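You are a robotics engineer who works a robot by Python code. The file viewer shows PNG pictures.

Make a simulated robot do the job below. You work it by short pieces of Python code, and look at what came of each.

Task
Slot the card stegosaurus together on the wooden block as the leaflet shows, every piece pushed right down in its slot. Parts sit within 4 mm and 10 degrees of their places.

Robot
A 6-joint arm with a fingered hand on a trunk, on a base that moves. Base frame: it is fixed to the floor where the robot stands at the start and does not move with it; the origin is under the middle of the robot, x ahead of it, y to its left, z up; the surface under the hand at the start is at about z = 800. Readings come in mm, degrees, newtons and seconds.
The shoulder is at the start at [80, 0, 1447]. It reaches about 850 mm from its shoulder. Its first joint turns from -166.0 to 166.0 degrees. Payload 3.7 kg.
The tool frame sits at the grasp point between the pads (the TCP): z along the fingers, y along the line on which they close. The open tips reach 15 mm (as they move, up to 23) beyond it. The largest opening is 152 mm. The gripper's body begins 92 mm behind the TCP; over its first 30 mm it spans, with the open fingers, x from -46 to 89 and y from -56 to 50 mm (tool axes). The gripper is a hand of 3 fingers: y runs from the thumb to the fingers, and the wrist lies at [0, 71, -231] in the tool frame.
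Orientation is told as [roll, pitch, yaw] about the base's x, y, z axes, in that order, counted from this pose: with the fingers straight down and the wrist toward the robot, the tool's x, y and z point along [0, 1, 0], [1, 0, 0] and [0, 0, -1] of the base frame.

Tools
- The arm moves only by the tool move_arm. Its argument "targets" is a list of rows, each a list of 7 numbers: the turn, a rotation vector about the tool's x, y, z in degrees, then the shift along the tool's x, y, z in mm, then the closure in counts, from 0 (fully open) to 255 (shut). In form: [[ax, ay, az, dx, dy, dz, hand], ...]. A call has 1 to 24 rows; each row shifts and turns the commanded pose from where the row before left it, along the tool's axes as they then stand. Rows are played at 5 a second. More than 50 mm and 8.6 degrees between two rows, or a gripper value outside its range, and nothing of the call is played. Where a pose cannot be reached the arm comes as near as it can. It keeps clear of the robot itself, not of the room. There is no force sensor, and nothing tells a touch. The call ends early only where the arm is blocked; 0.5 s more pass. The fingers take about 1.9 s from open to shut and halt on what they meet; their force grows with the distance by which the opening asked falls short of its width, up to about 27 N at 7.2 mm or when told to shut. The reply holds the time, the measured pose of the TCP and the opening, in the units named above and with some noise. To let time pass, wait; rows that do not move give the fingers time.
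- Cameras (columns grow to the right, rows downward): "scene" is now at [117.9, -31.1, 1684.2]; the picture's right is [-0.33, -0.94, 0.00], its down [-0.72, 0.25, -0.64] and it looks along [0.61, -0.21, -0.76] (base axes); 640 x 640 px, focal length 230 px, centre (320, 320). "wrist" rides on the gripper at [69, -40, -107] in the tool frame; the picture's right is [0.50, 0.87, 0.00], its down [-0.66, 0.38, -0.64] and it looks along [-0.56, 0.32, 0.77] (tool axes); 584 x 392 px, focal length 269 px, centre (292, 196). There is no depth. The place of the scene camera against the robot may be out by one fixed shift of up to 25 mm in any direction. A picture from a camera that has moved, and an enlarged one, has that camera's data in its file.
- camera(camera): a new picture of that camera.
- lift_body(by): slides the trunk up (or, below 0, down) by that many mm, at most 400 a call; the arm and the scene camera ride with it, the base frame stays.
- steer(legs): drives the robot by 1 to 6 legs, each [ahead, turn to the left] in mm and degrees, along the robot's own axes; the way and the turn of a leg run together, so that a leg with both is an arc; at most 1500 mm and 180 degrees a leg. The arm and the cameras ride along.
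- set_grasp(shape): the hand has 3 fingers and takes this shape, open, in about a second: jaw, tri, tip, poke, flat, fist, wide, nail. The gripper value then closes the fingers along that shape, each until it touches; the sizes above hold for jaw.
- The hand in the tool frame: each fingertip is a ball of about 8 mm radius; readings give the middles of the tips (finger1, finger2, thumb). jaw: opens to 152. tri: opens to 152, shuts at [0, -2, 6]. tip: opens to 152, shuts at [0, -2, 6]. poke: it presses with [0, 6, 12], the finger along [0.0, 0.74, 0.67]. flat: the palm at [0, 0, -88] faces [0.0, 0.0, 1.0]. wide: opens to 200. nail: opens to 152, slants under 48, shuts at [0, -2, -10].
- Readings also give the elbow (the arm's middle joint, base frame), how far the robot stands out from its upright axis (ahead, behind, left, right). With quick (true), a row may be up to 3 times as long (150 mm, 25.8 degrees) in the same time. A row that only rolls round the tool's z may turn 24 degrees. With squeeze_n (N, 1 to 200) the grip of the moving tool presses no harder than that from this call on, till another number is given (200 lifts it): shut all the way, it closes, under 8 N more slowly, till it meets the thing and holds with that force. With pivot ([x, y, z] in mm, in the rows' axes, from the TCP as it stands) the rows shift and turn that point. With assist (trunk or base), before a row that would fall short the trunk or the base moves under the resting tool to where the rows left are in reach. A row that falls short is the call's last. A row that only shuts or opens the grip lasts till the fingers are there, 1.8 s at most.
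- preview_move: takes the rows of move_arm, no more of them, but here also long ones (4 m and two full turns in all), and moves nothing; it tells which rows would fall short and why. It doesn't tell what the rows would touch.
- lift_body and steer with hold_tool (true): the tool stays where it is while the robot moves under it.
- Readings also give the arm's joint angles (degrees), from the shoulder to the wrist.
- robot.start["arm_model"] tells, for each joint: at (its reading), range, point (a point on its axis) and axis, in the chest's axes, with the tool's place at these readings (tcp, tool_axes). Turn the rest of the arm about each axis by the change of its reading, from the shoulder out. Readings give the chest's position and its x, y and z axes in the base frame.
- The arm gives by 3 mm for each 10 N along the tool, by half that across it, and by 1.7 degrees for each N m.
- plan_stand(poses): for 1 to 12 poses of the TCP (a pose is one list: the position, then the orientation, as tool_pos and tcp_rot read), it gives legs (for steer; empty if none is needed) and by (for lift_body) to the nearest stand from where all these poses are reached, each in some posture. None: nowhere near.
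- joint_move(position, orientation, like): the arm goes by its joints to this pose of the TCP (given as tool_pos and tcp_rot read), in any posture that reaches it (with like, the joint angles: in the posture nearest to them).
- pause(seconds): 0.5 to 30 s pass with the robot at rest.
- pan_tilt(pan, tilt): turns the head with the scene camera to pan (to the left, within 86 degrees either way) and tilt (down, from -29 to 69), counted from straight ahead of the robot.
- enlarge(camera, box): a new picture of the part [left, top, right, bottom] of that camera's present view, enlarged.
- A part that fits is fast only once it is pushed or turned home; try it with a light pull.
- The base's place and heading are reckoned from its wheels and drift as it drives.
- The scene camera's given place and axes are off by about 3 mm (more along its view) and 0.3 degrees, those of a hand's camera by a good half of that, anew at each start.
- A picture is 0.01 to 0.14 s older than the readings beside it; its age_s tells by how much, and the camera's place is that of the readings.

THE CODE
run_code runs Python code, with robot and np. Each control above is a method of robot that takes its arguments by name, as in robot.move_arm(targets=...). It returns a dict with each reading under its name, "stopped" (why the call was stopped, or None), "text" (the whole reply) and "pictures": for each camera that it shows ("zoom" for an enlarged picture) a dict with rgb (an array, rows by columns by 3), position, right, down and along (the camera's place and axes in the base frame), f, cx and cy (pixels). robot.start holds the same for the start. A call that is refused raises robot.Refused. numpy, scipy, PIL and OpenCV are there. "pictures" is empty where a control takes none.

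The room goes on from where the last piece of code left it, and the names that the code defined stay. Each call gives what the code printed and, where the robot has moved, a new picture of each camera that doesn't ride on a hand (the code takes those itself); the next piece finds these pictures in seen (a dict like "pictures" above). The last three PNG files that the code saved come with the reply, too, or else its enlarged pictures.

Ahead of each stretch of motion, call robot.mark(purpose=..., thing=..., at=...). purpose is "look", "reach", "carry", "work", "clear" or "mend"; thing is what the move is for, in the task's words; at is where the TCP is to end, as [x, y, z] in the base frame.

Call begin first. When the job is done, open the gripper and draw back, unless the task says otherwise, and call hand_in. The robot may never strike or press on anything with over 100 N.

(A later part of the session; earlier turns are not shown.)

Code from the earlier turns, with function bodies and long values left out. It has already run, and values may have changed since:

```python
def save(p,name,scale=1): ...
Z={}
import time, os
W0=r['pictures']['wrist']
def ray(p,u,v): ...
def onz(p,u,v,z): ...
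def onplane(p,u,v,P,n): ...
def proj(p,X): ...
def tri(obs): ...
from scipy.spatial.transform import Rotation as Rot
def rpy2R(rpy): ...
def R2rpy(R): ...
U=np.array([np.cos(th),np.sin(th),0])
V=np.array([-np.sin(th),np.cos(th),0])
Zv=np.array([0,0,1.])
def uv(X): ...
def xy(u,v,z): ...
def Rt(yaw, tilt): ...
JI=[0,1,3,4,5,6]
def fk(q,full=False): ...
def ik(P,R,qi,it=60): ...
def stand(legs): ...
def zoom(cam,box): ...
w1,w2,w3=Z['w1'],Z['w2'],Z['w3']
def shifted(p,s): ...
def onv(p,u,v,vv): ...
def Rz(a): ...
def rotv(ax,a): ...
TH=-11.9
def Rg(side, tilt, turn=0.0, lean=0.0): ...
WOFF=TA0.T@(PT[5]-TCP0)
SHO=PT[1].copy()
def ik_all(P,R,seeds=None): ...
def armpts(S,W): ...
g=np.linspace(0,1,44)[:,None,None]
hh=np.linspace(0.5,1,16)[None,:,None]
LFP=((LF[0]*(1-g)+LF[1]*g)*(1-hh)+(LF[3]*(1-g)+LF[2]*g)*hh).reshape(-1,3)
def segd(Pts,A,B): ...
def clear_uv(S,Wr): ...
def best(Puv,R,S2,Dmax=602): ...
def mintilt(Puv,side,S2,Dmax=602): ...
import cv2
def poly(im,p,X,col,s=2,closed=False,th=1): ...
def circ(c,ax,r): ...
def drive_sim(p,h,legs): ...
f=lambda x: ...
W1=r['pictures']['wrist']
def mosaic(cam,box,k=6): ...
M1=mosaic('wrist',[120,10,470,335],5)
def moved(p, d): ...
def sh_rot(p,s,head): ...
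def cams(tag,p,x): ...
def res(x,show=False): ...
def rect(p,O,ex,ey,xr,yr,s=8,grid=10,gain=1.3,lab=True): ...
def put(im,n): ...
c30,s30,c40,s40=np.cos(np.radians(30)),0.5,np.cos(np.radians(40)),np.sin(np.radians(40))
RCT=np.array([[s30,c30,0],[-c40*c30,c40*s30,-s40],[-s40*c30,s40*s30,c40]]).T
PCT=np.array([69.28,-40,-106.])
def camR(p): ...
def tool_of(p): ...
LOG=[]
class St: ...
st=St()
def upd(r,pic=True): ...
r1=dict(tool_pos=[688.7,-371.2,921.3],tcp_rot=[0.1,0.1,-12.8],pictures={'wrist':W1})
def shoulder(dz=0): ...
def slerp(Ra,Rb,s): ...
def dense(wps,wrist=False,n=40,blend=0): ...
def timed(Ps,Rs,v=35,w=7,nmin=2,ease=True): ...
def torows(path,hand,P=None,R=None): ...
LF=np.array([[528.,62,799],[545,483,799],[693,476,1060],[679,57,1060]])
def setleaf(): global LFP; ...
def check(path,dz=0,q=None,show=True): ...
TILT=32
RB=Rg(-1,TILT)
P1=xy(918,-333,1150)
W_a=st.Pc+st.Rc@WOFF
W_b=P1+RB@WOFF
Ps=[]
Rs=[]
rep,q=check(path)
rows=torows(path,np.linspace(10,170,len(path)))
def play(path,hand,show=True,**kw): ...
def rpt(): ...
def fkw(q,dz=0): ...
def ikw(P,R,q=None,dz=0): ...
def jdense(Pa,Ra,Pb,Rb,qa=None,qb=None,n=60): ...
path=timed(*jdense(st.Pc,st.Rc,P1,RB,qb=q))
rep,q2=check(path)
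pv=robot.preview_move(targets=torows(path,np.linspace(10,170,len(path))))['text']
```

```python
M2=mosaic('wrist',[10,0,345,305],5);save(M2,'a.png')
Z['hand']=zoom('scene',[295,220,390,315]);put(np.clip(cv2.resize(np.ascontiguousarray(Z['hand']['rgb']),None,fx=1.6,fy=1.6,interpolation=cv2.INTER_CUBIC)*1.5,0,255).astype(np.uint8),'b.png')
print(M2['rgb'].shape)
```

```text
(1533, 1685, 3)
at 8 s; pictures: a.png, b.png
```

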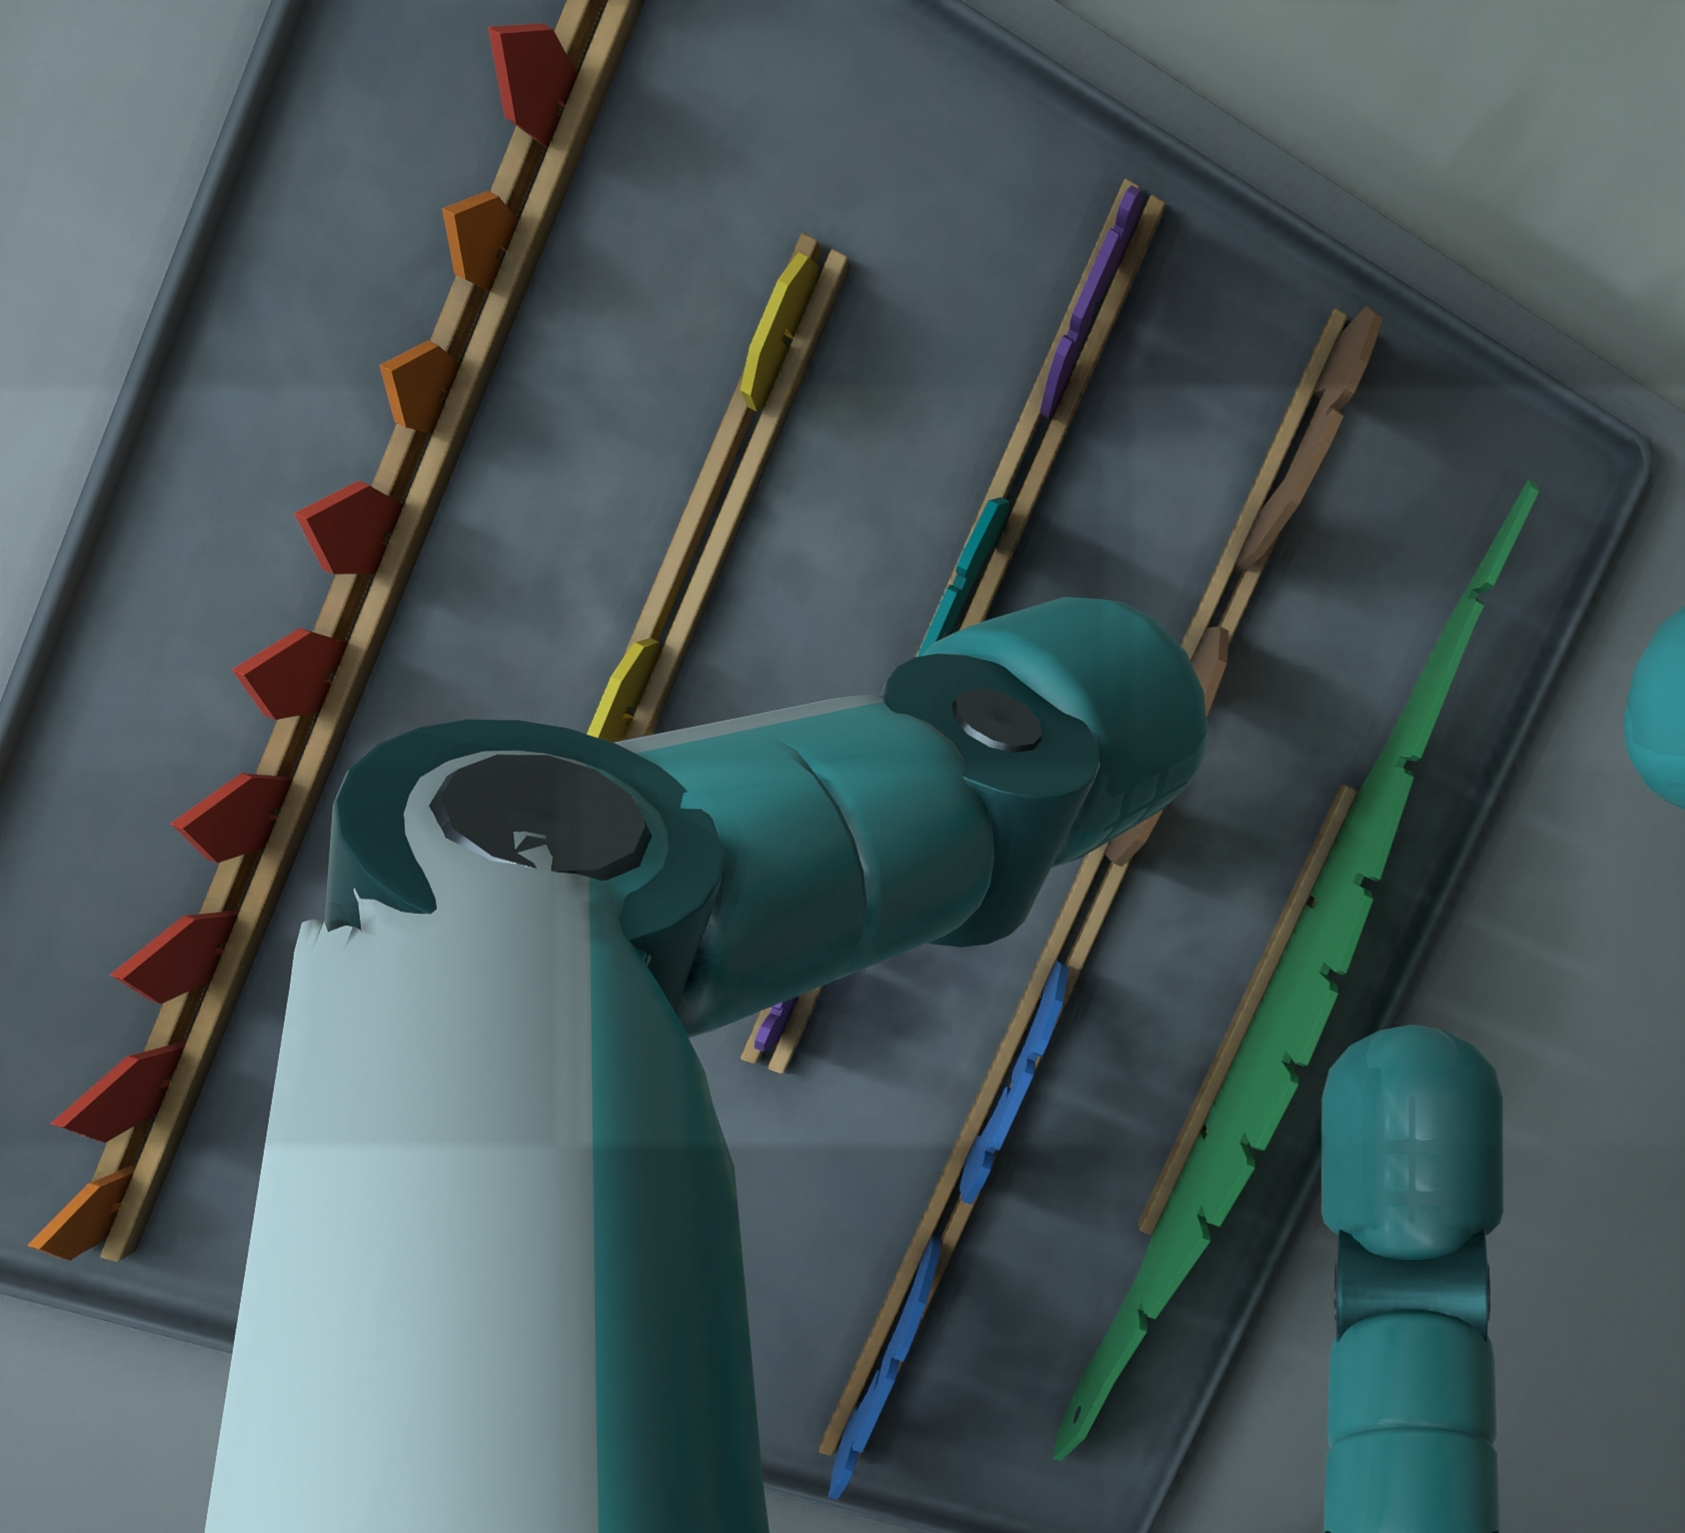

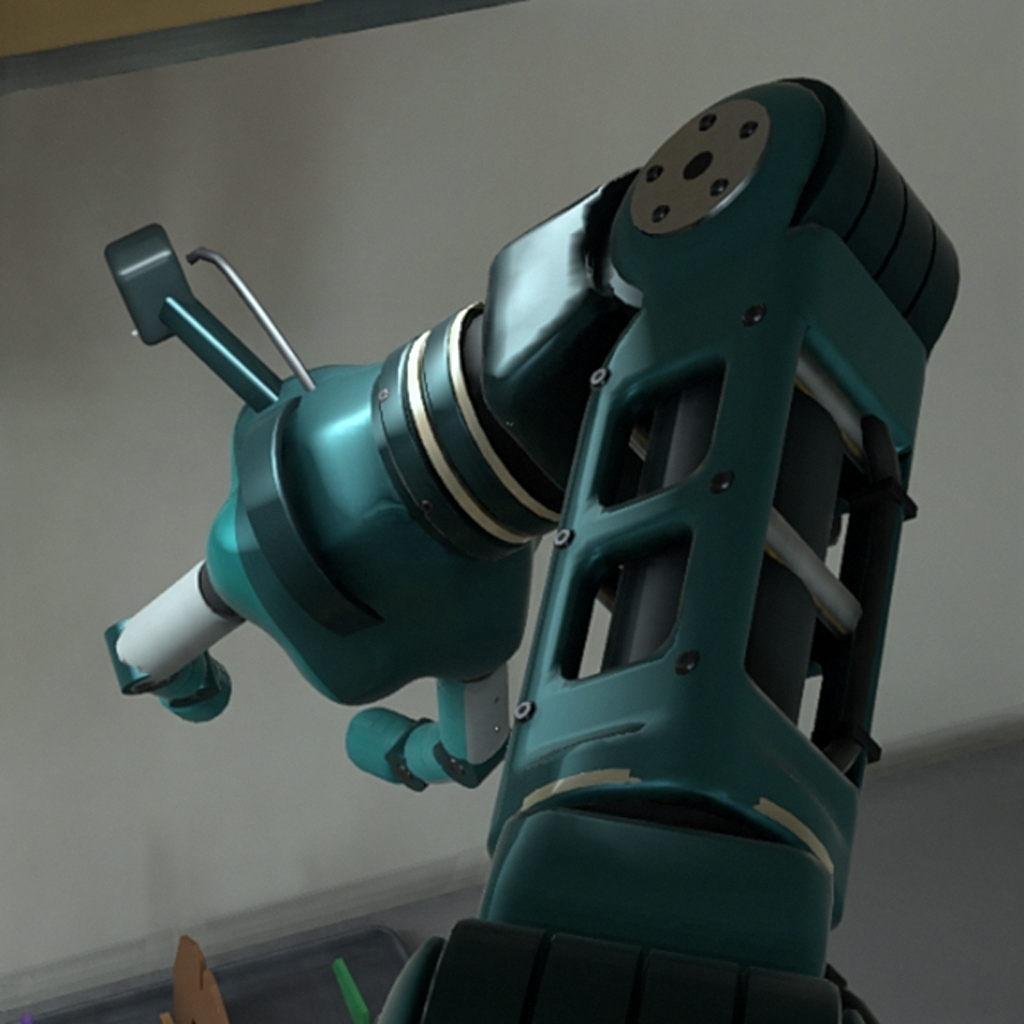

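```python
def tray_(p,u,v):
    d=RCT@np.array([(u-p['cx'])/p['f'],(v-p['cy'])/p['f'],1]);return PCT,d
def toolplane(p,u,v,n,c):
    o,d=tray_(p,u,v);return o+d*(c-o@n)/(d@n)
ex=np.array([1.,0,0])
for off in (8,9,10,11): print(off,'closed170',toolplane(M2,540,812,ex,off),toolplane(M2,998,718,ex,off),'open',toolplane(W1,142/2,316/2,ex,off),toolplane(W1,184/2,184/2,ex,off))
obs2={'eye':[(M1,237,1066),(M2,1077,1414)],
'bodyslot+45':[(M1,1001,1322),(M2,1311,907)],
'tailtip':[(M1,1462,1537),(M2,1527,483)],
'r3 nearR':[(M1,851,722),(M2,782,1071)],
'r4 nearL':[(M1,98,704),(M2,832,1455)],
'r5 farL':[(M1,1137,1335),(M2,1355,790)],
}
for n,o in obs2.items():
    X,e=tri(o);print(n,uv(X),np.round(e,2))
```

```text
8 closed170 [  8.   -62.26 -40.71] [  8.  -42.4 -11.8] open [  8.   -71.11 -45.89] [  8.   -82.84 -13.48]
9 closed170 [  9.   -61.89 -41.78] [  9.   -42.36 -13.34] open [  9.   -70.6  -46.87] [  9.   -82.14 -14.99]
10 closed170 [ 10.   -61.53 -42.84] [ 10.   -42.32 -14.88] open [ 10.   -70.09 -47.85] [ 10.   -81.45 -16.5 ]
11 closed170 [ 11.   -61.17 -43.91] [ 11.   -42.28 -16.41] open [ 11.   -69.58 -48.83] [ 11.   -80.75 -18.01]
eye [ 697.34 -401.75  822.14] [1.54 1.54]
bodyslot+45 [ 895.45 -403.14  819.79] [2.28 2.28]
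tailtip [1051.55 -403.92  840.21] [1.47 1.47]
r3 nearR [ 775.17 -267.49  810.47] [1.92 1.92]
r4 nearL [ 653.04 -331.03  812.03] [1.37 1.37]
r5 farL [ 939.32 -401.49  810.77] [1.5 1.5]
at 8 s; pictures: none, as the robot has not moved
```

```python
lib=r'''
import numpy as np, cv2
from scipy.spatial.transform import Rotation as Rot
from scipy.optimize import least_squares
from scipy import ndimage as ndi
def RV(v): return Rot.from_rotvec(np.radians(v)).as_matrix()
class Shape:
    """polygon in local x,z ; thickness along local y. skip: edges not to be measured"""
    def __init__(s,pts,t=3.0,ymin=None,crease=False):
        p=np.array(pts,float)
        if np.sum(p[:,0]*np.roll(p[:,1],-1)-p[:,1]*np.roll(p[:,0],-1))<0: p=p[::-1]
        s.p=p;s.t=t;s.ymin=ymin;s.crease=crease
        s.lo=p.min(0)-3;sz=np.ceil((p.max(0)+3-s.lo)*8).astype(int)
        m=np.zeros(sz[::-1],np.uint8);cv2.fillPoly(m,[np.round(((p-s.lo)*8-0.5)*16).astype(np.int32)],1,8,4)
        s.sd=(ndi.distance_transform_edt(1-m)-ndi.distance_transform_edt(m))/8.
    def sdf(s,x,z):
        i=(x-s.lo[0])*8;j=(z-s.lo[1])*8
        ic=np.clip(i,0,s.sd.shape[1]-1);jc=np.clip(j,0,s.sd.shape[0]-1)
        return s.sd[jc.astype(int),ic.astype(int)]+np.hypot(i-ic,j-jc)/8
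    def sdf3(s,X):
        a=s.sdf(X[...,0],X[...,2]);b=np.abs(X[...,1])-s.t/2
        return np.hypot(np.maximum(a,0),np.maximum(b,0))+np.minimum(np.maximum(a,b),0)
    def samples(s,c,step=1.2):
        """points, tangents, outward dirs of the edges seen from local point c"""
        P=[];T=[];N=[];K=[];sg=np.sign(c[1]);h=s.t/2;n=len(s.p);vis=[]
        for i in range(n):
            a,b=s.p[i],s.p[(i+1)%n];L=np.linalg.norm(b-a);t=(b-a)/L;no=np.array([t[1],-t[0]])
            v=(c[[0,2]]-a)@no>0;vis.append(v)
            m=max(1,int((L-0.8)/step));xs=a+np.outer(0.4+(np.arange(m)+0.5)/m*(L-0.8),t)
            if abs(c[1])<h: ys=[(-h,0),(h,0)] if v else []
            else: ys=[(-sg*h,0)]+([(sg*h,1)] if s.crease else []) if v else [(sg*h,0)]
            for y,k in ys:
                P.append(np.c_[xs[:,0],np.full(m,y),xs[:,1]]);T.append(np.tile([t[0],0,t[1]],(m,1)));N.append(np.tile([no[0],np.sign(y),no[1]],(m,1)));K+=[k]*m
        for i in range(n):
            a=s.p[i];e0=a-s.p[i-1];e1=s.p[(i+1)%n]-a;cv=e0[0]*e1[1]-e0[1]*e1[0]
            if cv>0 and (vis[i]!=vis[i-1] or (s.crease and vis[i])):
                m=max(1,int((s.t-0.8)/step));ys=-h+0.4+(np.arange(m)+0.5)/m*(s.t-0.8)
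                o=e0/np.linalg.norm(e0)-e1/np.linalg.norm(e1);o/=np.linalg.norm(o)
                P.append(np.c_[np.full(m,a[0]),ys,np.full(m,a[1])]);T.append(np.tile([0,1,0],(m,1)));N.append(np.tile([o[0],0,o[1]],(m,1)));K+=[int(vis[i]==vis[i-1])]*m
        P,T,N,K=np.vstack(P),np.vstack(T),np.vstack(N),np.array(K)
        ok=np.ones(len(P),bool) if s.ymin is None else P[:,2]>s.ymin
        return P[ok],T[ok],N[ok],K[ok]
    def blocks(s,c,X,margin=0.0):
        """is segment c->X (local) cut by the shape"""
        d=X-c;lo=np.array([s.p[:,0].min(),-s.t/2,s.p[:,1].min()])-margin;hi=np.array([s.p[:,0].max(),s.t/2,s.p[:,1].max()])+margin
        with np.errstate(divide='ignore',invalid='ignore'):
            t1=(lo-c)/d;t2=(hi-c)/d
        ta=np.maximum(np.minimum(t1,t2).max(1),0);tb=np.minimum(np.maximum(t1,t2).min(1),1);hit=ta<tb;out=np.zeros(len(X),bool)
        if hit.any():
            tt=ta[hit,None]+(tb-ta)[hit,None]*np.linspace(0,1,24);Y=c+d[hit,None,:]*tt[...,None]
            out[hit]=(s.sdf(Y[...,0],Y[...,2])<margin).any(1)
        return out
class Obj:
    def __init__(s,shape,P,R,col=None): s.shape=shape;s.P=np.array(P,float);s.R=np.array(R,float);s.col=col
def cproj(cam,X):
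    Y=(X-cam[0])@cam[1];return np.stack([cam[3]+cam[2]*Y[...,0]/Y[...,2],cam[4]+cam[2]*Y[...,1]/Y[...,2]],-1)
def capblock(c,X,caps,margin):
    out=np.zeros(len(X),bool);d=X-c;L=np.linalg.norm(d,axis=1);d=d/L[:,None]
    for a,b,r in caps:
        for q in np.linspace(a,b,max(2,int(np.linalg.norm(b-a)/3))):
            t=np.clip(d@(q-c),0,L);out|=np.linalg.norm(c+d*t[:,None]-q,axis=1)<r+margin
    return out
def visible(o,cam,others,caps,step):
    c=o.R.T@(cam[0]-o.P);P,T,N,K=o.shape.samples(c,step)
    ok=~o.shape.blocks(c,P+N*0.3,0.0)
    X=o.P+P@o.R.T
    for b in others:
        if b is not o: ok&=~b.shape.blocks(b.R.T@(cam[0]-b.P),(X+(cam[0]-X)/np.linalg.norm(cam[0]-X,axis=1)[:,None]*1.2-b.P)@b.R,0.4)
    if caps: ok&=~capblock(cam[0],X,caps,1.0)
    ok&=(X-cam[0])@cam[1][:,2]>10
    return P[ok],T[ok],N[ok],K[ok]
def chroma(c): 
    c=np.asarray(c,float)+4;return c/c.sum(-1,keepdims=True)
def measure(img,o,cam,others,caps,rad,step=1.2,thr=2.0):
    P,T,N,K=visible(o,cam,others,caps,step)
    if len(P)==0: return None
    X=o.P+P@o.R.T;q=cproj(cam,X);t=cproj(cam,X+0.2*T@o.R.T)-q;tl=np.linalg.norm(t,axis=1);t/=tl[:,None]+1e-9;n=np.c_[t[:,1],-t[:,0]]
    n*=np.sign(np.sum((cproj(cam,X+0.1*N@o.R.T)-q)*n,1)+1e-12)[:,None]
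    H,W=img.shape[:2];rr=int(np.ceil(rad))+5
    ok=(q[:,0]>4)&(q[:,1]>4)&(q[:,0]<W-4)&(q[:,1]<H-4)&(tl>0.06)
    P,q,t,n,K=P[ok],q[ok],t[ok],n[ok],K[ok]
    if len(P)==0: return None
    ss=np.arange(-rr,rr+1);prof=0
    for k in (-1.5,0,1.5):
        g=(q[:,None,:]+ss[None,:,None]*n[:,None,:]+k*t[:,None,:]-0.5).astype(np.float32)
        prof=prof+cv2.remap(img,g[...,0],g[...,1],cv2.INTER_LINEAR,borderMode=cv2.BORDER_REPLICATE)/3
    gr=ndi.gaussian_filter1d(prof,0.9,axis=1,order=1);G=np.linalg.norm(gr,axis=2);S=G.copy()
    if o.col is not None:
        ch=chroma(ndi.gaussian_filter1d(prof,0.7,axis=1));dc=np.linalg.norm(ch-chroma(o.col),axis=2)
        ins=np.roll(dc,3,1);out=np.roll(dc,-3,1)
        w=np.where(K[:,None]==0,np.exp(-(ins/0.09)**2)*np.clip((out-ins)/0.05,0.02,1),np.exp(-(ins/0.09)**2)*np.exp(-(out/0.09)**2));S=G*w
    pk=np.zeros_like(G,bool);pk[:,1:-1]=(G[:,1:-1]>=G[:,:-2])&(G[:,1:-1]>G[:,2:]);pk[:,np.abs(ss)>rad]=False
    sc=np.where(pk&(S>thr*0.5)&(G>thr),np.sqrt(S)*np.exp(-0.7*(ss/rad)**2),0);j=sc.argmax(1);i=np.arange(len(j));ok=sc[i,j]>0;j=np.clip(j,1,len(ss)-2)
    a,b,c=G[i,j-1],G[i,j],G[i,j+1];d=ss[j]+0.5*(a-c)/np.minimum(a-2*b+c,-1e-6)
    return dict(P=P[ok],q=(q+d[:,None]*n)[ok],n=n[ok],d=d[ok],tot=len(ok))
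'''
open('lib.py','w').write(lib);exec(lib)
def sym(h): return h+[(-x,y) for x,y in h[::-1] if x!=0]
RIBTOP=[(24,16),(19.4,16),(17.8,12),(17.8,5),(14.2,5),(14.2,12),(12.6,16)]
SLOTB=[(1.8,0),(1.8,-16),(3.4,-20),(12.2,-20)]
SHP={}
SHP['blue']=Shape(sym(SLOTB+[(24,-28),(30,-46.3),(38.4,-46.3),(41,-21.6),(34.7,7)]+RIBTOP),ymin=-37)
SHP['teal']=Shape(sym(SLOTB+[(29,-28),(34.6,-53.5),(42.6,-53.5),(46,-26.5),(40,7)]+RIBTOP),ymin=-44)
SHP['purple']=Shape(sym(SLOTB+[(23.3,-37),(32.5,-37),(35,-16.7),(29,7)]+RIBTOP),ymin=-28)
SHP['leg']=Shape(sym([(0,-25.8),(15,-31.8),(21.5,-70.5),(41.5,-70.5),(39.7,-24.8),(27.8,8),(12,18),(3.4,18),(1.8,14),(1.8,0)]),ymin=-59)
Rrail=np.array([U,V,Zv]).T
OB={}
def col_at(p,X):
    q=np.round(proj(p,X)).astype(int);return p['rgb'][q[1]-2:q[1]+3,q[0]-2:q[0]+3].reshape(-1,3).mean(0)
COL={'blue':col_at(M1,xy(680,-334,840)),'leg':col_at(M1,xy(922,-334,860)),'teal':col_at(M1,xy(900,-262,845)),'purple':col_at(M1,xy(800,-262,835)),'body':col_at(M1,xy(780,-404,835))};print(COL)
for n,k,P in [('blueN','blue',(698.5,-335.5,848.6)),('blueF','blue',(803.4,-335.5,848.8)),('legN','leg',(922.8,-335.5,872.8)),('legF','leg',(1030,-335.5,872.8)),('teal','teal',(924.5,-263.5,855.8)),('purN','purple',(819.6,-263.5,839.2)),('purF','purple',(1029,-263.5,839.2))]:
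    OB[n]=Obj(SHP[k],xy(*P),Rrail,COL[k])
put(rect(M1,xy(0,-404,0),U,Zv,(670,840),(795,895),10,gain=1.6),'a.png');put(rect(M1,xy(0,-404,0),U,Zv,(865,1055),(795,895),9,gain=1.6),'b.png')
put(np.vstack([rect(w1,xy(0,-117,0),U,Zv,(655,785),(798,858),12),rect(w1,xy(0,-188,0),U,Zv,(700,830),(798,858),12)]),'c.png')
```

```text
{'blue': array([ 34.08,  77.52, 129.28]), 'leg': array([94.12, 75.92, 56.76]), 'teal': array([ 11.2 , 106.84, 112.  ]), 'purple': array([ 75.92,  57.68, 113.68]), 'body': array([31.72, 89.96, 59.72])}
at 8 s; pictures: a.png, b.png, c.png
```

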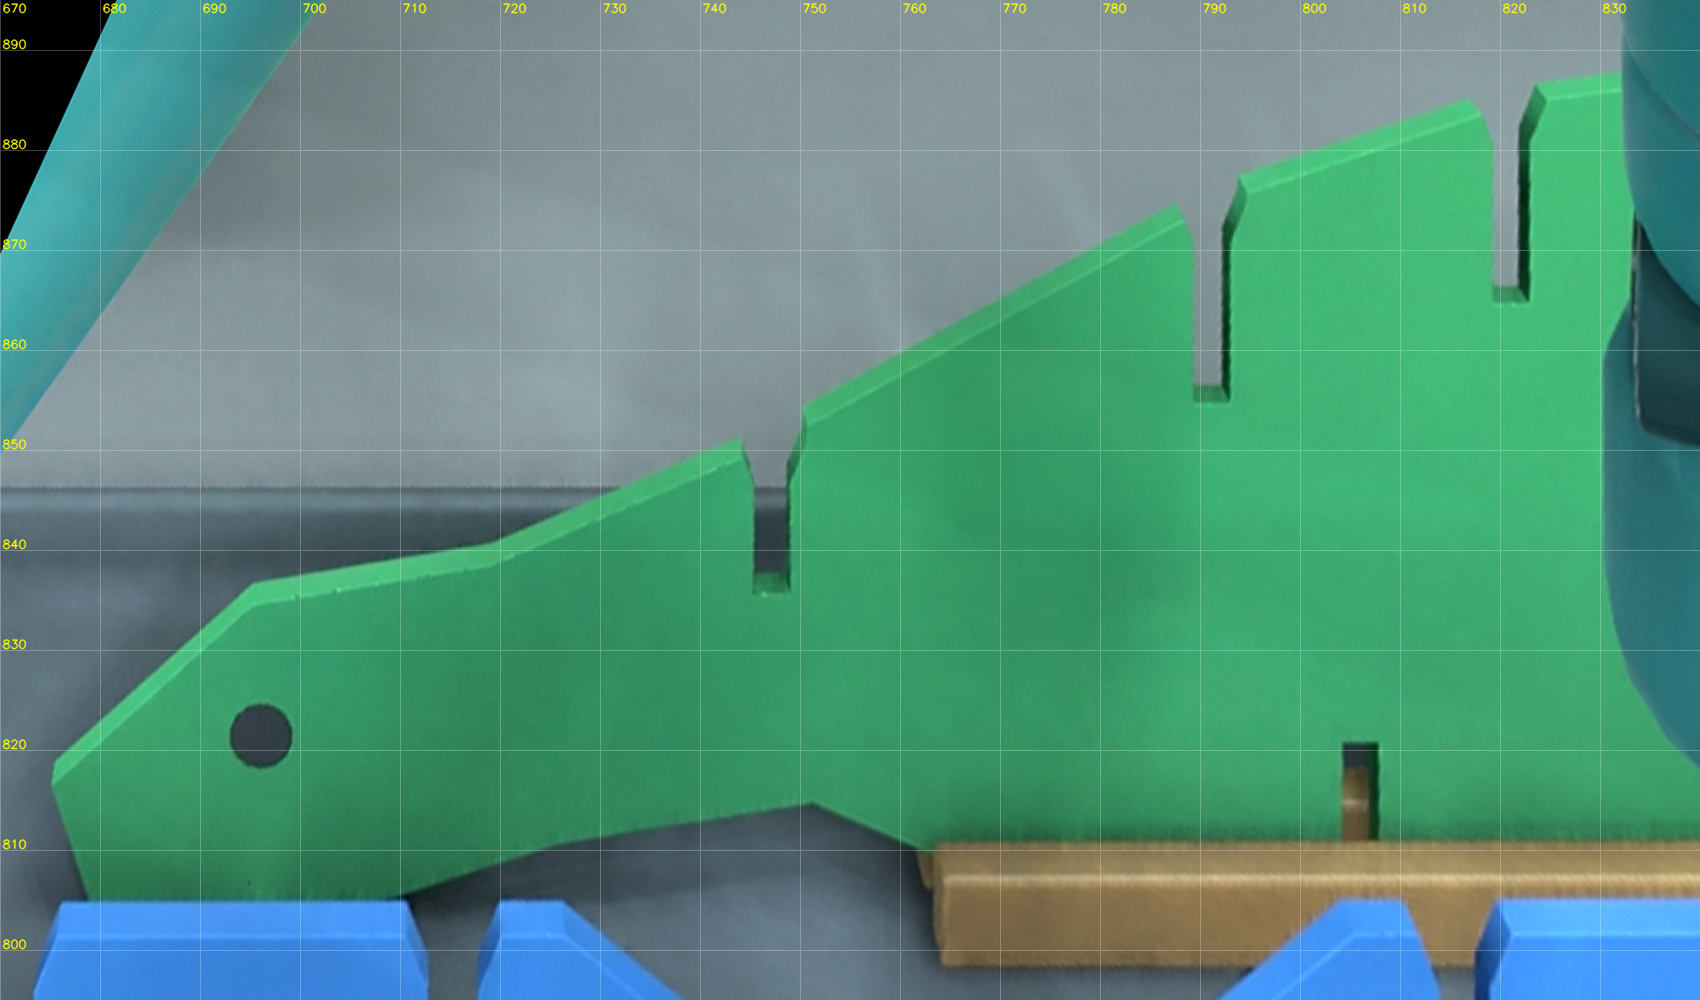

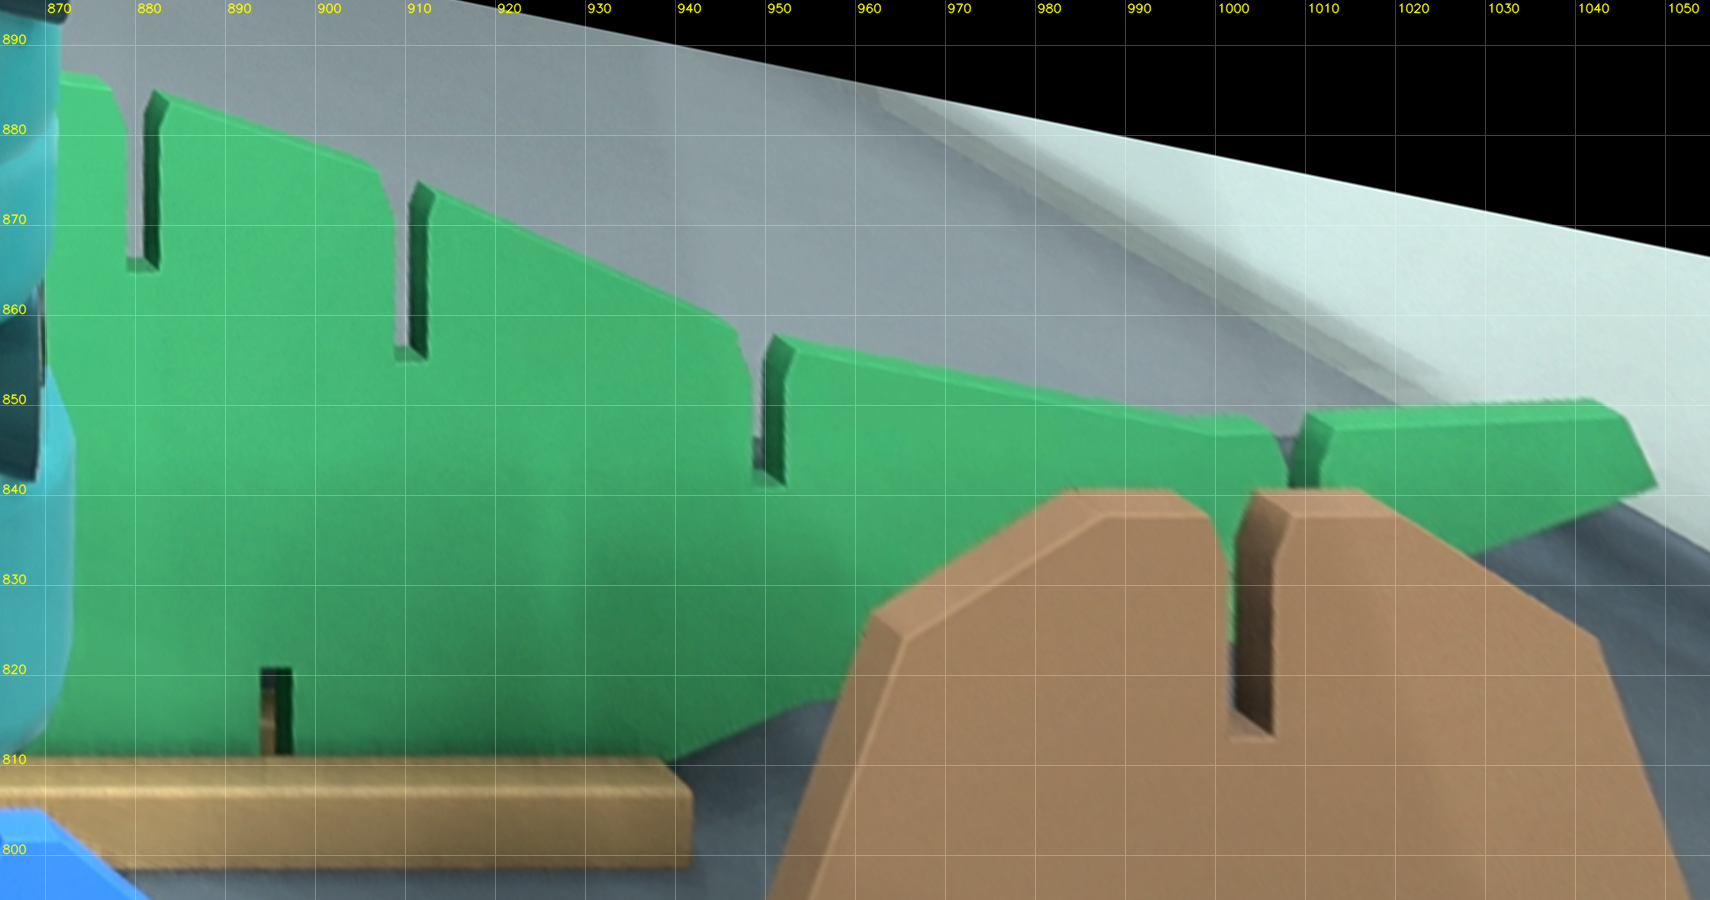

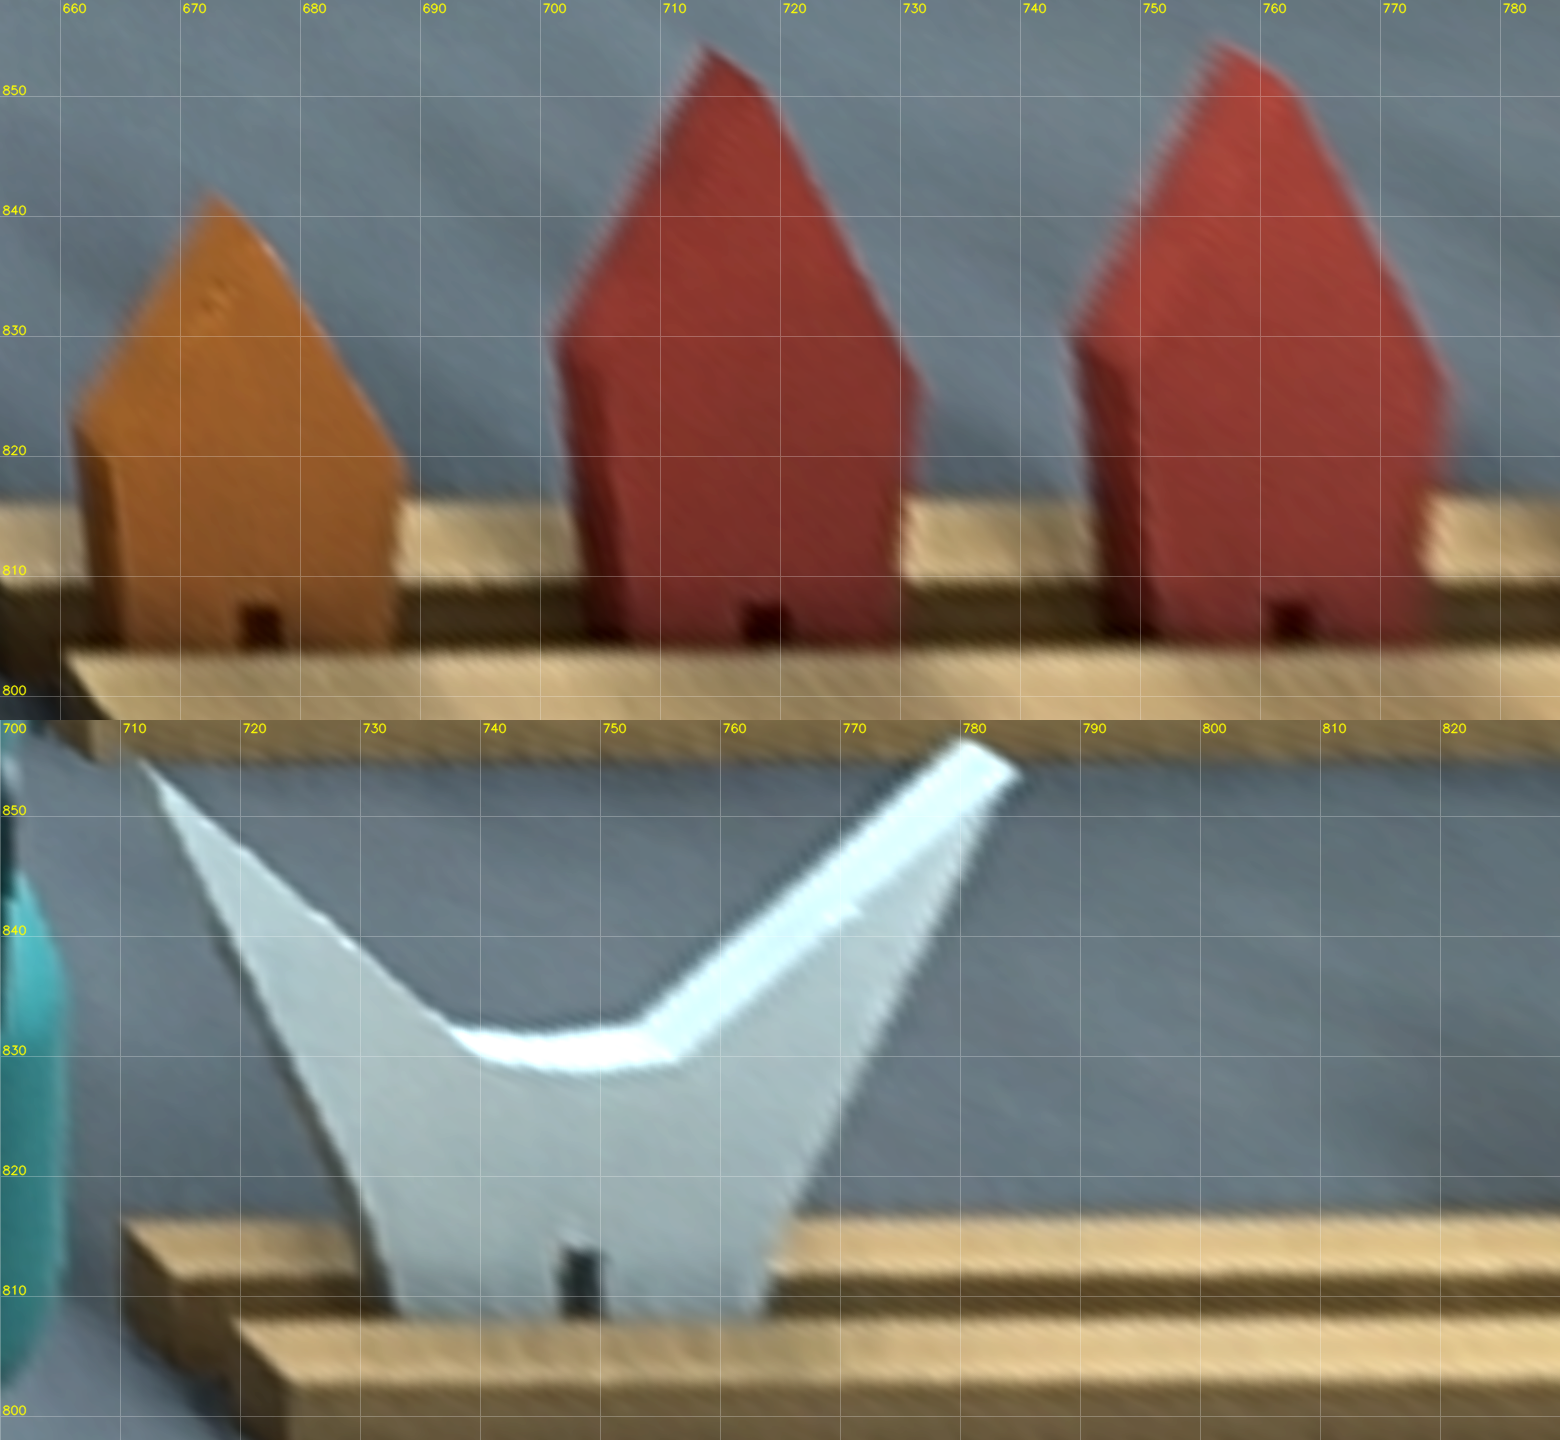

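```python
half=[(1.8,48),(1.8,63.7),(3.4,67.6),(26.6,64.6),(28.2,60.3),(28.2,44.2),(31.8,44.2),(31.8,59.8),(33.4,62.9),(56.6,55.1),(58.2,50.3),(58.2,34.2),(61.8,34.2),(61.8,49.5),(63.4,52.3)]
bot=[(76,-16),(48.4,-18),(46.8,-14),(46.8,0),(43.2,0),(43.2,-14),(41.6,-18)]
BODY=[(-176.4,-4.1),(-156.2,13.9),(-132,17.8),(-107.4,28.7),(-105.8,25.6),(-105.8,15),(-102.2,15),(-102.2,26.3),(-100.6,31.7)]+[(-x,y) for x,y in half[::-1]]+half+[(96.6,37.5),(98.2,32.5),(98.2,20.3),(101.8,20.3),(101.8,32),(103.4,35.7),(150,26.1),(156.6,26.4),(158.2,22.5),(158.2,15),(161.8,15),(161.8,22.7),(163.4,26.6),(195.5,28.1),(199.3,20.4),(170,9.4),(104.6,-3.7)]+bot+[(-x,y) for x,y in bot[::-1]]+[(-100,-6),(-125.7,-10.1),(-147,-17),(-172.3,-16.5)]
SHP['body']=Shape(BODY,ymin=-9)
OB['body']=Obj(SHP['body'],xy(851.4,-406.6,819.8),Rrail,COL['body'])
def box(l,h): return [(-l/2,0),(l/2,0),(l/2,h),(-l/2,h)]
RAILS={}
def setrails(spec):
    for n,(a,b,v,z,h) in spec.items():
        for s in (-1,1): RAILS[n+'LR'[s<0]]=Obj(Shape(box(b-a,h),5),xy((a+b)/2,v+s*4.6,z),Rrail)
setrails(dict(r1=(650,1075,-115,801,6),r2=(712,1012,-189,801,8),r3=(773,1075,-263.5,801,9),r4=(650,1075,-335.5,801,9.5),r5=(762,940,-406.6,801,9.5)))
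CAL={'wrist':np.zeros(6),'scene':np.zeros(6)}
def fingers(tips):
    """capsules in the tool frame from the tip readings"""
    caps=[]
    for tp in np.array(tips,float):
        d=np.hypot(tp[0],tp[1]);e=np.array([tp[0]/d,tp[1]/d,0])
        A=e*50+[0,0,-92];ds=np.interp(d,[8,30.4,84],[27,42.3,82]);dz=np.interp(d,[8,30.4,84],[-9,-13.5,-15]);ks=np.interp(d,[8,30.4,84],[56,62,70.6]);kz=np.interp(d,[8,30.4,84],[-33,-41.8,-47])
        Dj=e*ds+[0,0,dz];Kj=e*ks+[0,0,kz]
        caps+=[(tp,Dj,8.3),(Dj,Kj,9.0),(Kj,A,11.0)]
    return caps
def mkview(p,kind,tips=None,P=None,R=None):
    v=dict(p);v['img']=np.asarray(p['rgb'],np.float32);v['kind']=kind;v['P0']=np.array(p['position'],float);v['R0']=camR(p)
    if kind=='wrist': P,R=tool_of(p)
    v['TP'],v['TR']=P,R;v['tips']=tips
    v['caps']=[] if tips is None else [(P+R@a,P+R@b,r+0.7) for a,b,r in fingers(tips)]+[(P+R@[0,0,-125],P+R@[0,0,-126],42)]
    if kind=='scene' and tips is not None: v['caps']+=[(P+R@[0,0,-125],P+R@[0,0,-140],56),(P+R@[0,0,-146],P+R@WOFF,45),(P+R@[30,-20,-125],P+R@[72,-42,-110],20)]
    return v
def vcam(v,d=None):
    d=CAL[v['kind']] if d is None else d
    if v['kind']=='scene': return (v['P0']+d[:3],v['R0']@RV(d[3:]),v['f'],v['cx'],v['cy'])
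    return (v['P0']+v['R0']@d[:3],v['R0']@RV(d[3:]),v['f'],v['cx'],v['cy'])
def vpic(v):
    c=vcam(v);return dict(rgb=v['rgb'],position=c[0],right=c[1][:,0],down=c[1][:,1],along=c[1][:,2],f=c[2],cx=c[3],cy=c[4])
def fit(views,objs,occ=(),sig=None,cal={},rads=(2.5,1.5,0.8,0.5),show=True,step=1.2):
    """objs: name->Obj; sig: name->6 sigmas (local x,y,z mm; rx,ry,rz deg); cal: kind->6 sigmas"""
    names=list(objs);S=np.array([(sig or {}).get(n,(sig or {}).get('*',[5,5,5,1,1,1])) for n in names],float)
    B0={n:(objs[n].P.copy(),objs[n].R.copy()) for n in names};ck=list(cal);C0={k:CAL[k].copy() for k in ck}
    sg=np.r_[S.ravel(),np.ravel([cal[k] for k in ck])];x=np.zeros(len(sg));allo=list(objs.values())+[o for o in occ if o not in objs.values()]
    def apply(x):
        y=x*sg
        for i,n in enumerate(names): objs[n].P=B0[n][0]+B0[n][1]@y[6*i:6*i+3];objs[n].R=B0[n][1]@RV(y[6*i+3:6*i+6])
        for j,k in enumerate(ck): CAL[k]=C0[k]+y[6*(len(names)+j):6*(len(names)+j)+6]
    for rad in rads:
        ms=[]
        for vi,v in enumerate(views):
            cam=vcam(v)
            for n in names:
                if n in v.get('skip',()) or ('only' in v and n not in v['only']): continue
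                o=objs[n];ppm=cam[2]/max(np.linalg.norm(o.P-cam[0]),60)
                m=measure(v['img'],o,cam,[b for b in allo if b not in [objs.get(k) for k in v.get('skip',())]],v['caps'],max(rad*ppm,1.6),step)
                if m is not None and len(m['P'])>2: ms.append((vi,n,m,ppm))
        def rs(x,parts=False):
            apply(x);cs=[vcam(v) for v in views];o=[]
            for vi,n,m,ppm in ms:
                o.append(np.sum((cproj(cs[vi],objs[n].P+m['P']@objs[n].R.T)-m['q'])*m['n'],1)/np.hypot(0.5,0.12*ppm))
            return o if parts else np.concatenate(o)
        for it in range(6):
            r=rs(x);J=np.array([(rs(x+1e-3*np.eye(len(x))[k])-r)/1e-3 for k in range(len(x))]).T if it%3==0 else J
            c=max(1.2,rad*2.5*0.6**it);w=1/(1+(r/c)**2)**2/3
            H=J.T@(w[:,None]*J)+np.eye(len(x));x=x-np.linalg.solve(H,J.T@(w*r)+x)
        apply(x)
    sd=np.sqrt(np.diag(np.linalg.inv(H)))*sg
    if show:
        pr=rs(x,True)
        for i,n in enumerate(names):
            o=objs[n];print(n,uv(o.P),'rot',np.degrees(Rot.from_matrix(Rrail.T@o.R).as_rotvec()) if abs(o.R[:,0]@U)>0.7 else np.degrees(Rot.from_matrix(Rrail.T@Rz(-90*np.sign(o.R[:,0]@V))@o.R).as_rotvec()),'sd',sd[6*i:6*i+6],[(vi,int((abs(r)<2).sum()),m['tot']) for (vi,k,m,_),r in zip(ms,pr) if k==n])
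        for j,k in enumerate(ck): print(k,CAL[k],'sd',sd[6*(len(names)+j):6*(len(names)+j)+6])
    return ms
def draw(v,objs,occ=(),box=None,s=1,gain=1.3,hidden=False,caps=False):
    im=np.clip(v['img']*gain,0,255).astype(np.uint8);cam=vcam(v);o0=np.zeros(2)
    if box is not None: im=im[box[1]:box[3],box[0]:box[2]];o0=np.array(box[:2])
    im=np.ascontiguousarray(cv2.resize(im,None,fx=s,fy=s,interpolation=cv2.INTER_CUBIC if s>1 else cv2.INTER_AREA))
    allo=list(objs)+list(occ)
    for o in objs:
        P,T_,N,K=visible(o,cam,[] if hidden else allo,[] if hidden else v['caps'],1.0)
        for q in ((cproj(cam,o.P+P@o.R.T)-o0)*s-0.5 if len(P) else []):
            if abs(q).max()<9000: cv2.circle(im,tuple(np.round(q*16).astype(int)),14,(255,255,0),-1,cv2.LINE_AA,4)
    if caps:
        for a,b,r in v['caps'][:9]:
            z=(a-cam[0])@cam[1][:,2];cv2.circle(im,tuple(np.round((cproj(cam,a)-o0)*s).astype(int)),int((r-0.7)*cam[2]/z*s),(255,0,255),1,cv2.LINE_AA)
    return im
V1=mkview(M1,'wrist',[[72.8,42.2,6.1],[-73.4,41.8,6.2],[0.3,-84.1,6.1]]);V2=mkview(M2,'wrist',st.r['fingertips'])
t0=time.time()
_=fit([V1,V2],OB,RAILS.values(),{'*':[5,4,4,1,0.1,0.3]},{'wrist':[1.7,1.7,1.7,.2,.2,.2]},rads=(5,3,2,1,0.6,0.5));print(time.time()-t0)
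put(draw(V1,OB.values(),RAILS.values(),box=(0,600,1760,1633)),'a.png');put(draw(V2,OB.values(),RAILS.values(),box=(700,150,1685,1533),caps=True),'b.png')
```

```text
blueN [ 700.05 -335.64  848.81] rot [-0.3  -0.01 -0.09] sd [0.34 0.35 1.03 0.08 0.06 0.1 ] [(0, 210, 231), (1, 183, 203)]
blueF [ 805.1  -335.82  848.89] rot [-0.25 -0.01 -0.07] sd [0.35 0.31 1.03 0.08 0.07 0.1 ] [(0, 210, 226), (1, 192, 210)]
legN [ 925.38 -336.08  872.8 ] rot [-0.12 -0.01  0.28] sd [0.35 0.36 1.04 0.09 0.08 0.1 ] [(0, 228, 239), (1, 55, 68)]
legF [1030.23 -336.01  872.93] rot [-0.23  0.03 -0.05] sd [0.37 0.44 1.06 0.07 0.09 0.1 ] [(0, 73, 184), (1, 174, 225)]
teal [ 925.33 -263.05  856.71] rot [-0.03 -0.02 -0.23] sd [0.41 0.35 1.04 0.08 0.08 0.09] [(0, 173, 234), (1, 113, 135)]
purN [ 820.44 -263.08  840.36] rot [-0.44 -0.04 -0.08] sd [0.41 0.32 1.04 0.12 0.09 0.11] [(0, 162, 172), (1, 33, 42)]
purF [1032.5  -263.57  840.12] rot [-1.35  0.01  0.17] sd [0.87 0.51 2.84 0.16 0.1  0.15] [(1, 103, 175)]
body [ 853.16 -406.    820.86] rot [-0.21 -0.03 -0.05] sd [0.31 0.31 1.03 0.05 0.03 0.08] [(0, 471, 506), (1, 522, 618)]
wrist [-0.15  0.26  0.47 -0.14  0.29 -0.06] sd [0.39 0.44 1.05 0.04 0.04 0.08]
1.9035418033599854
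at 8 s; pictures: a.png, b.png
```

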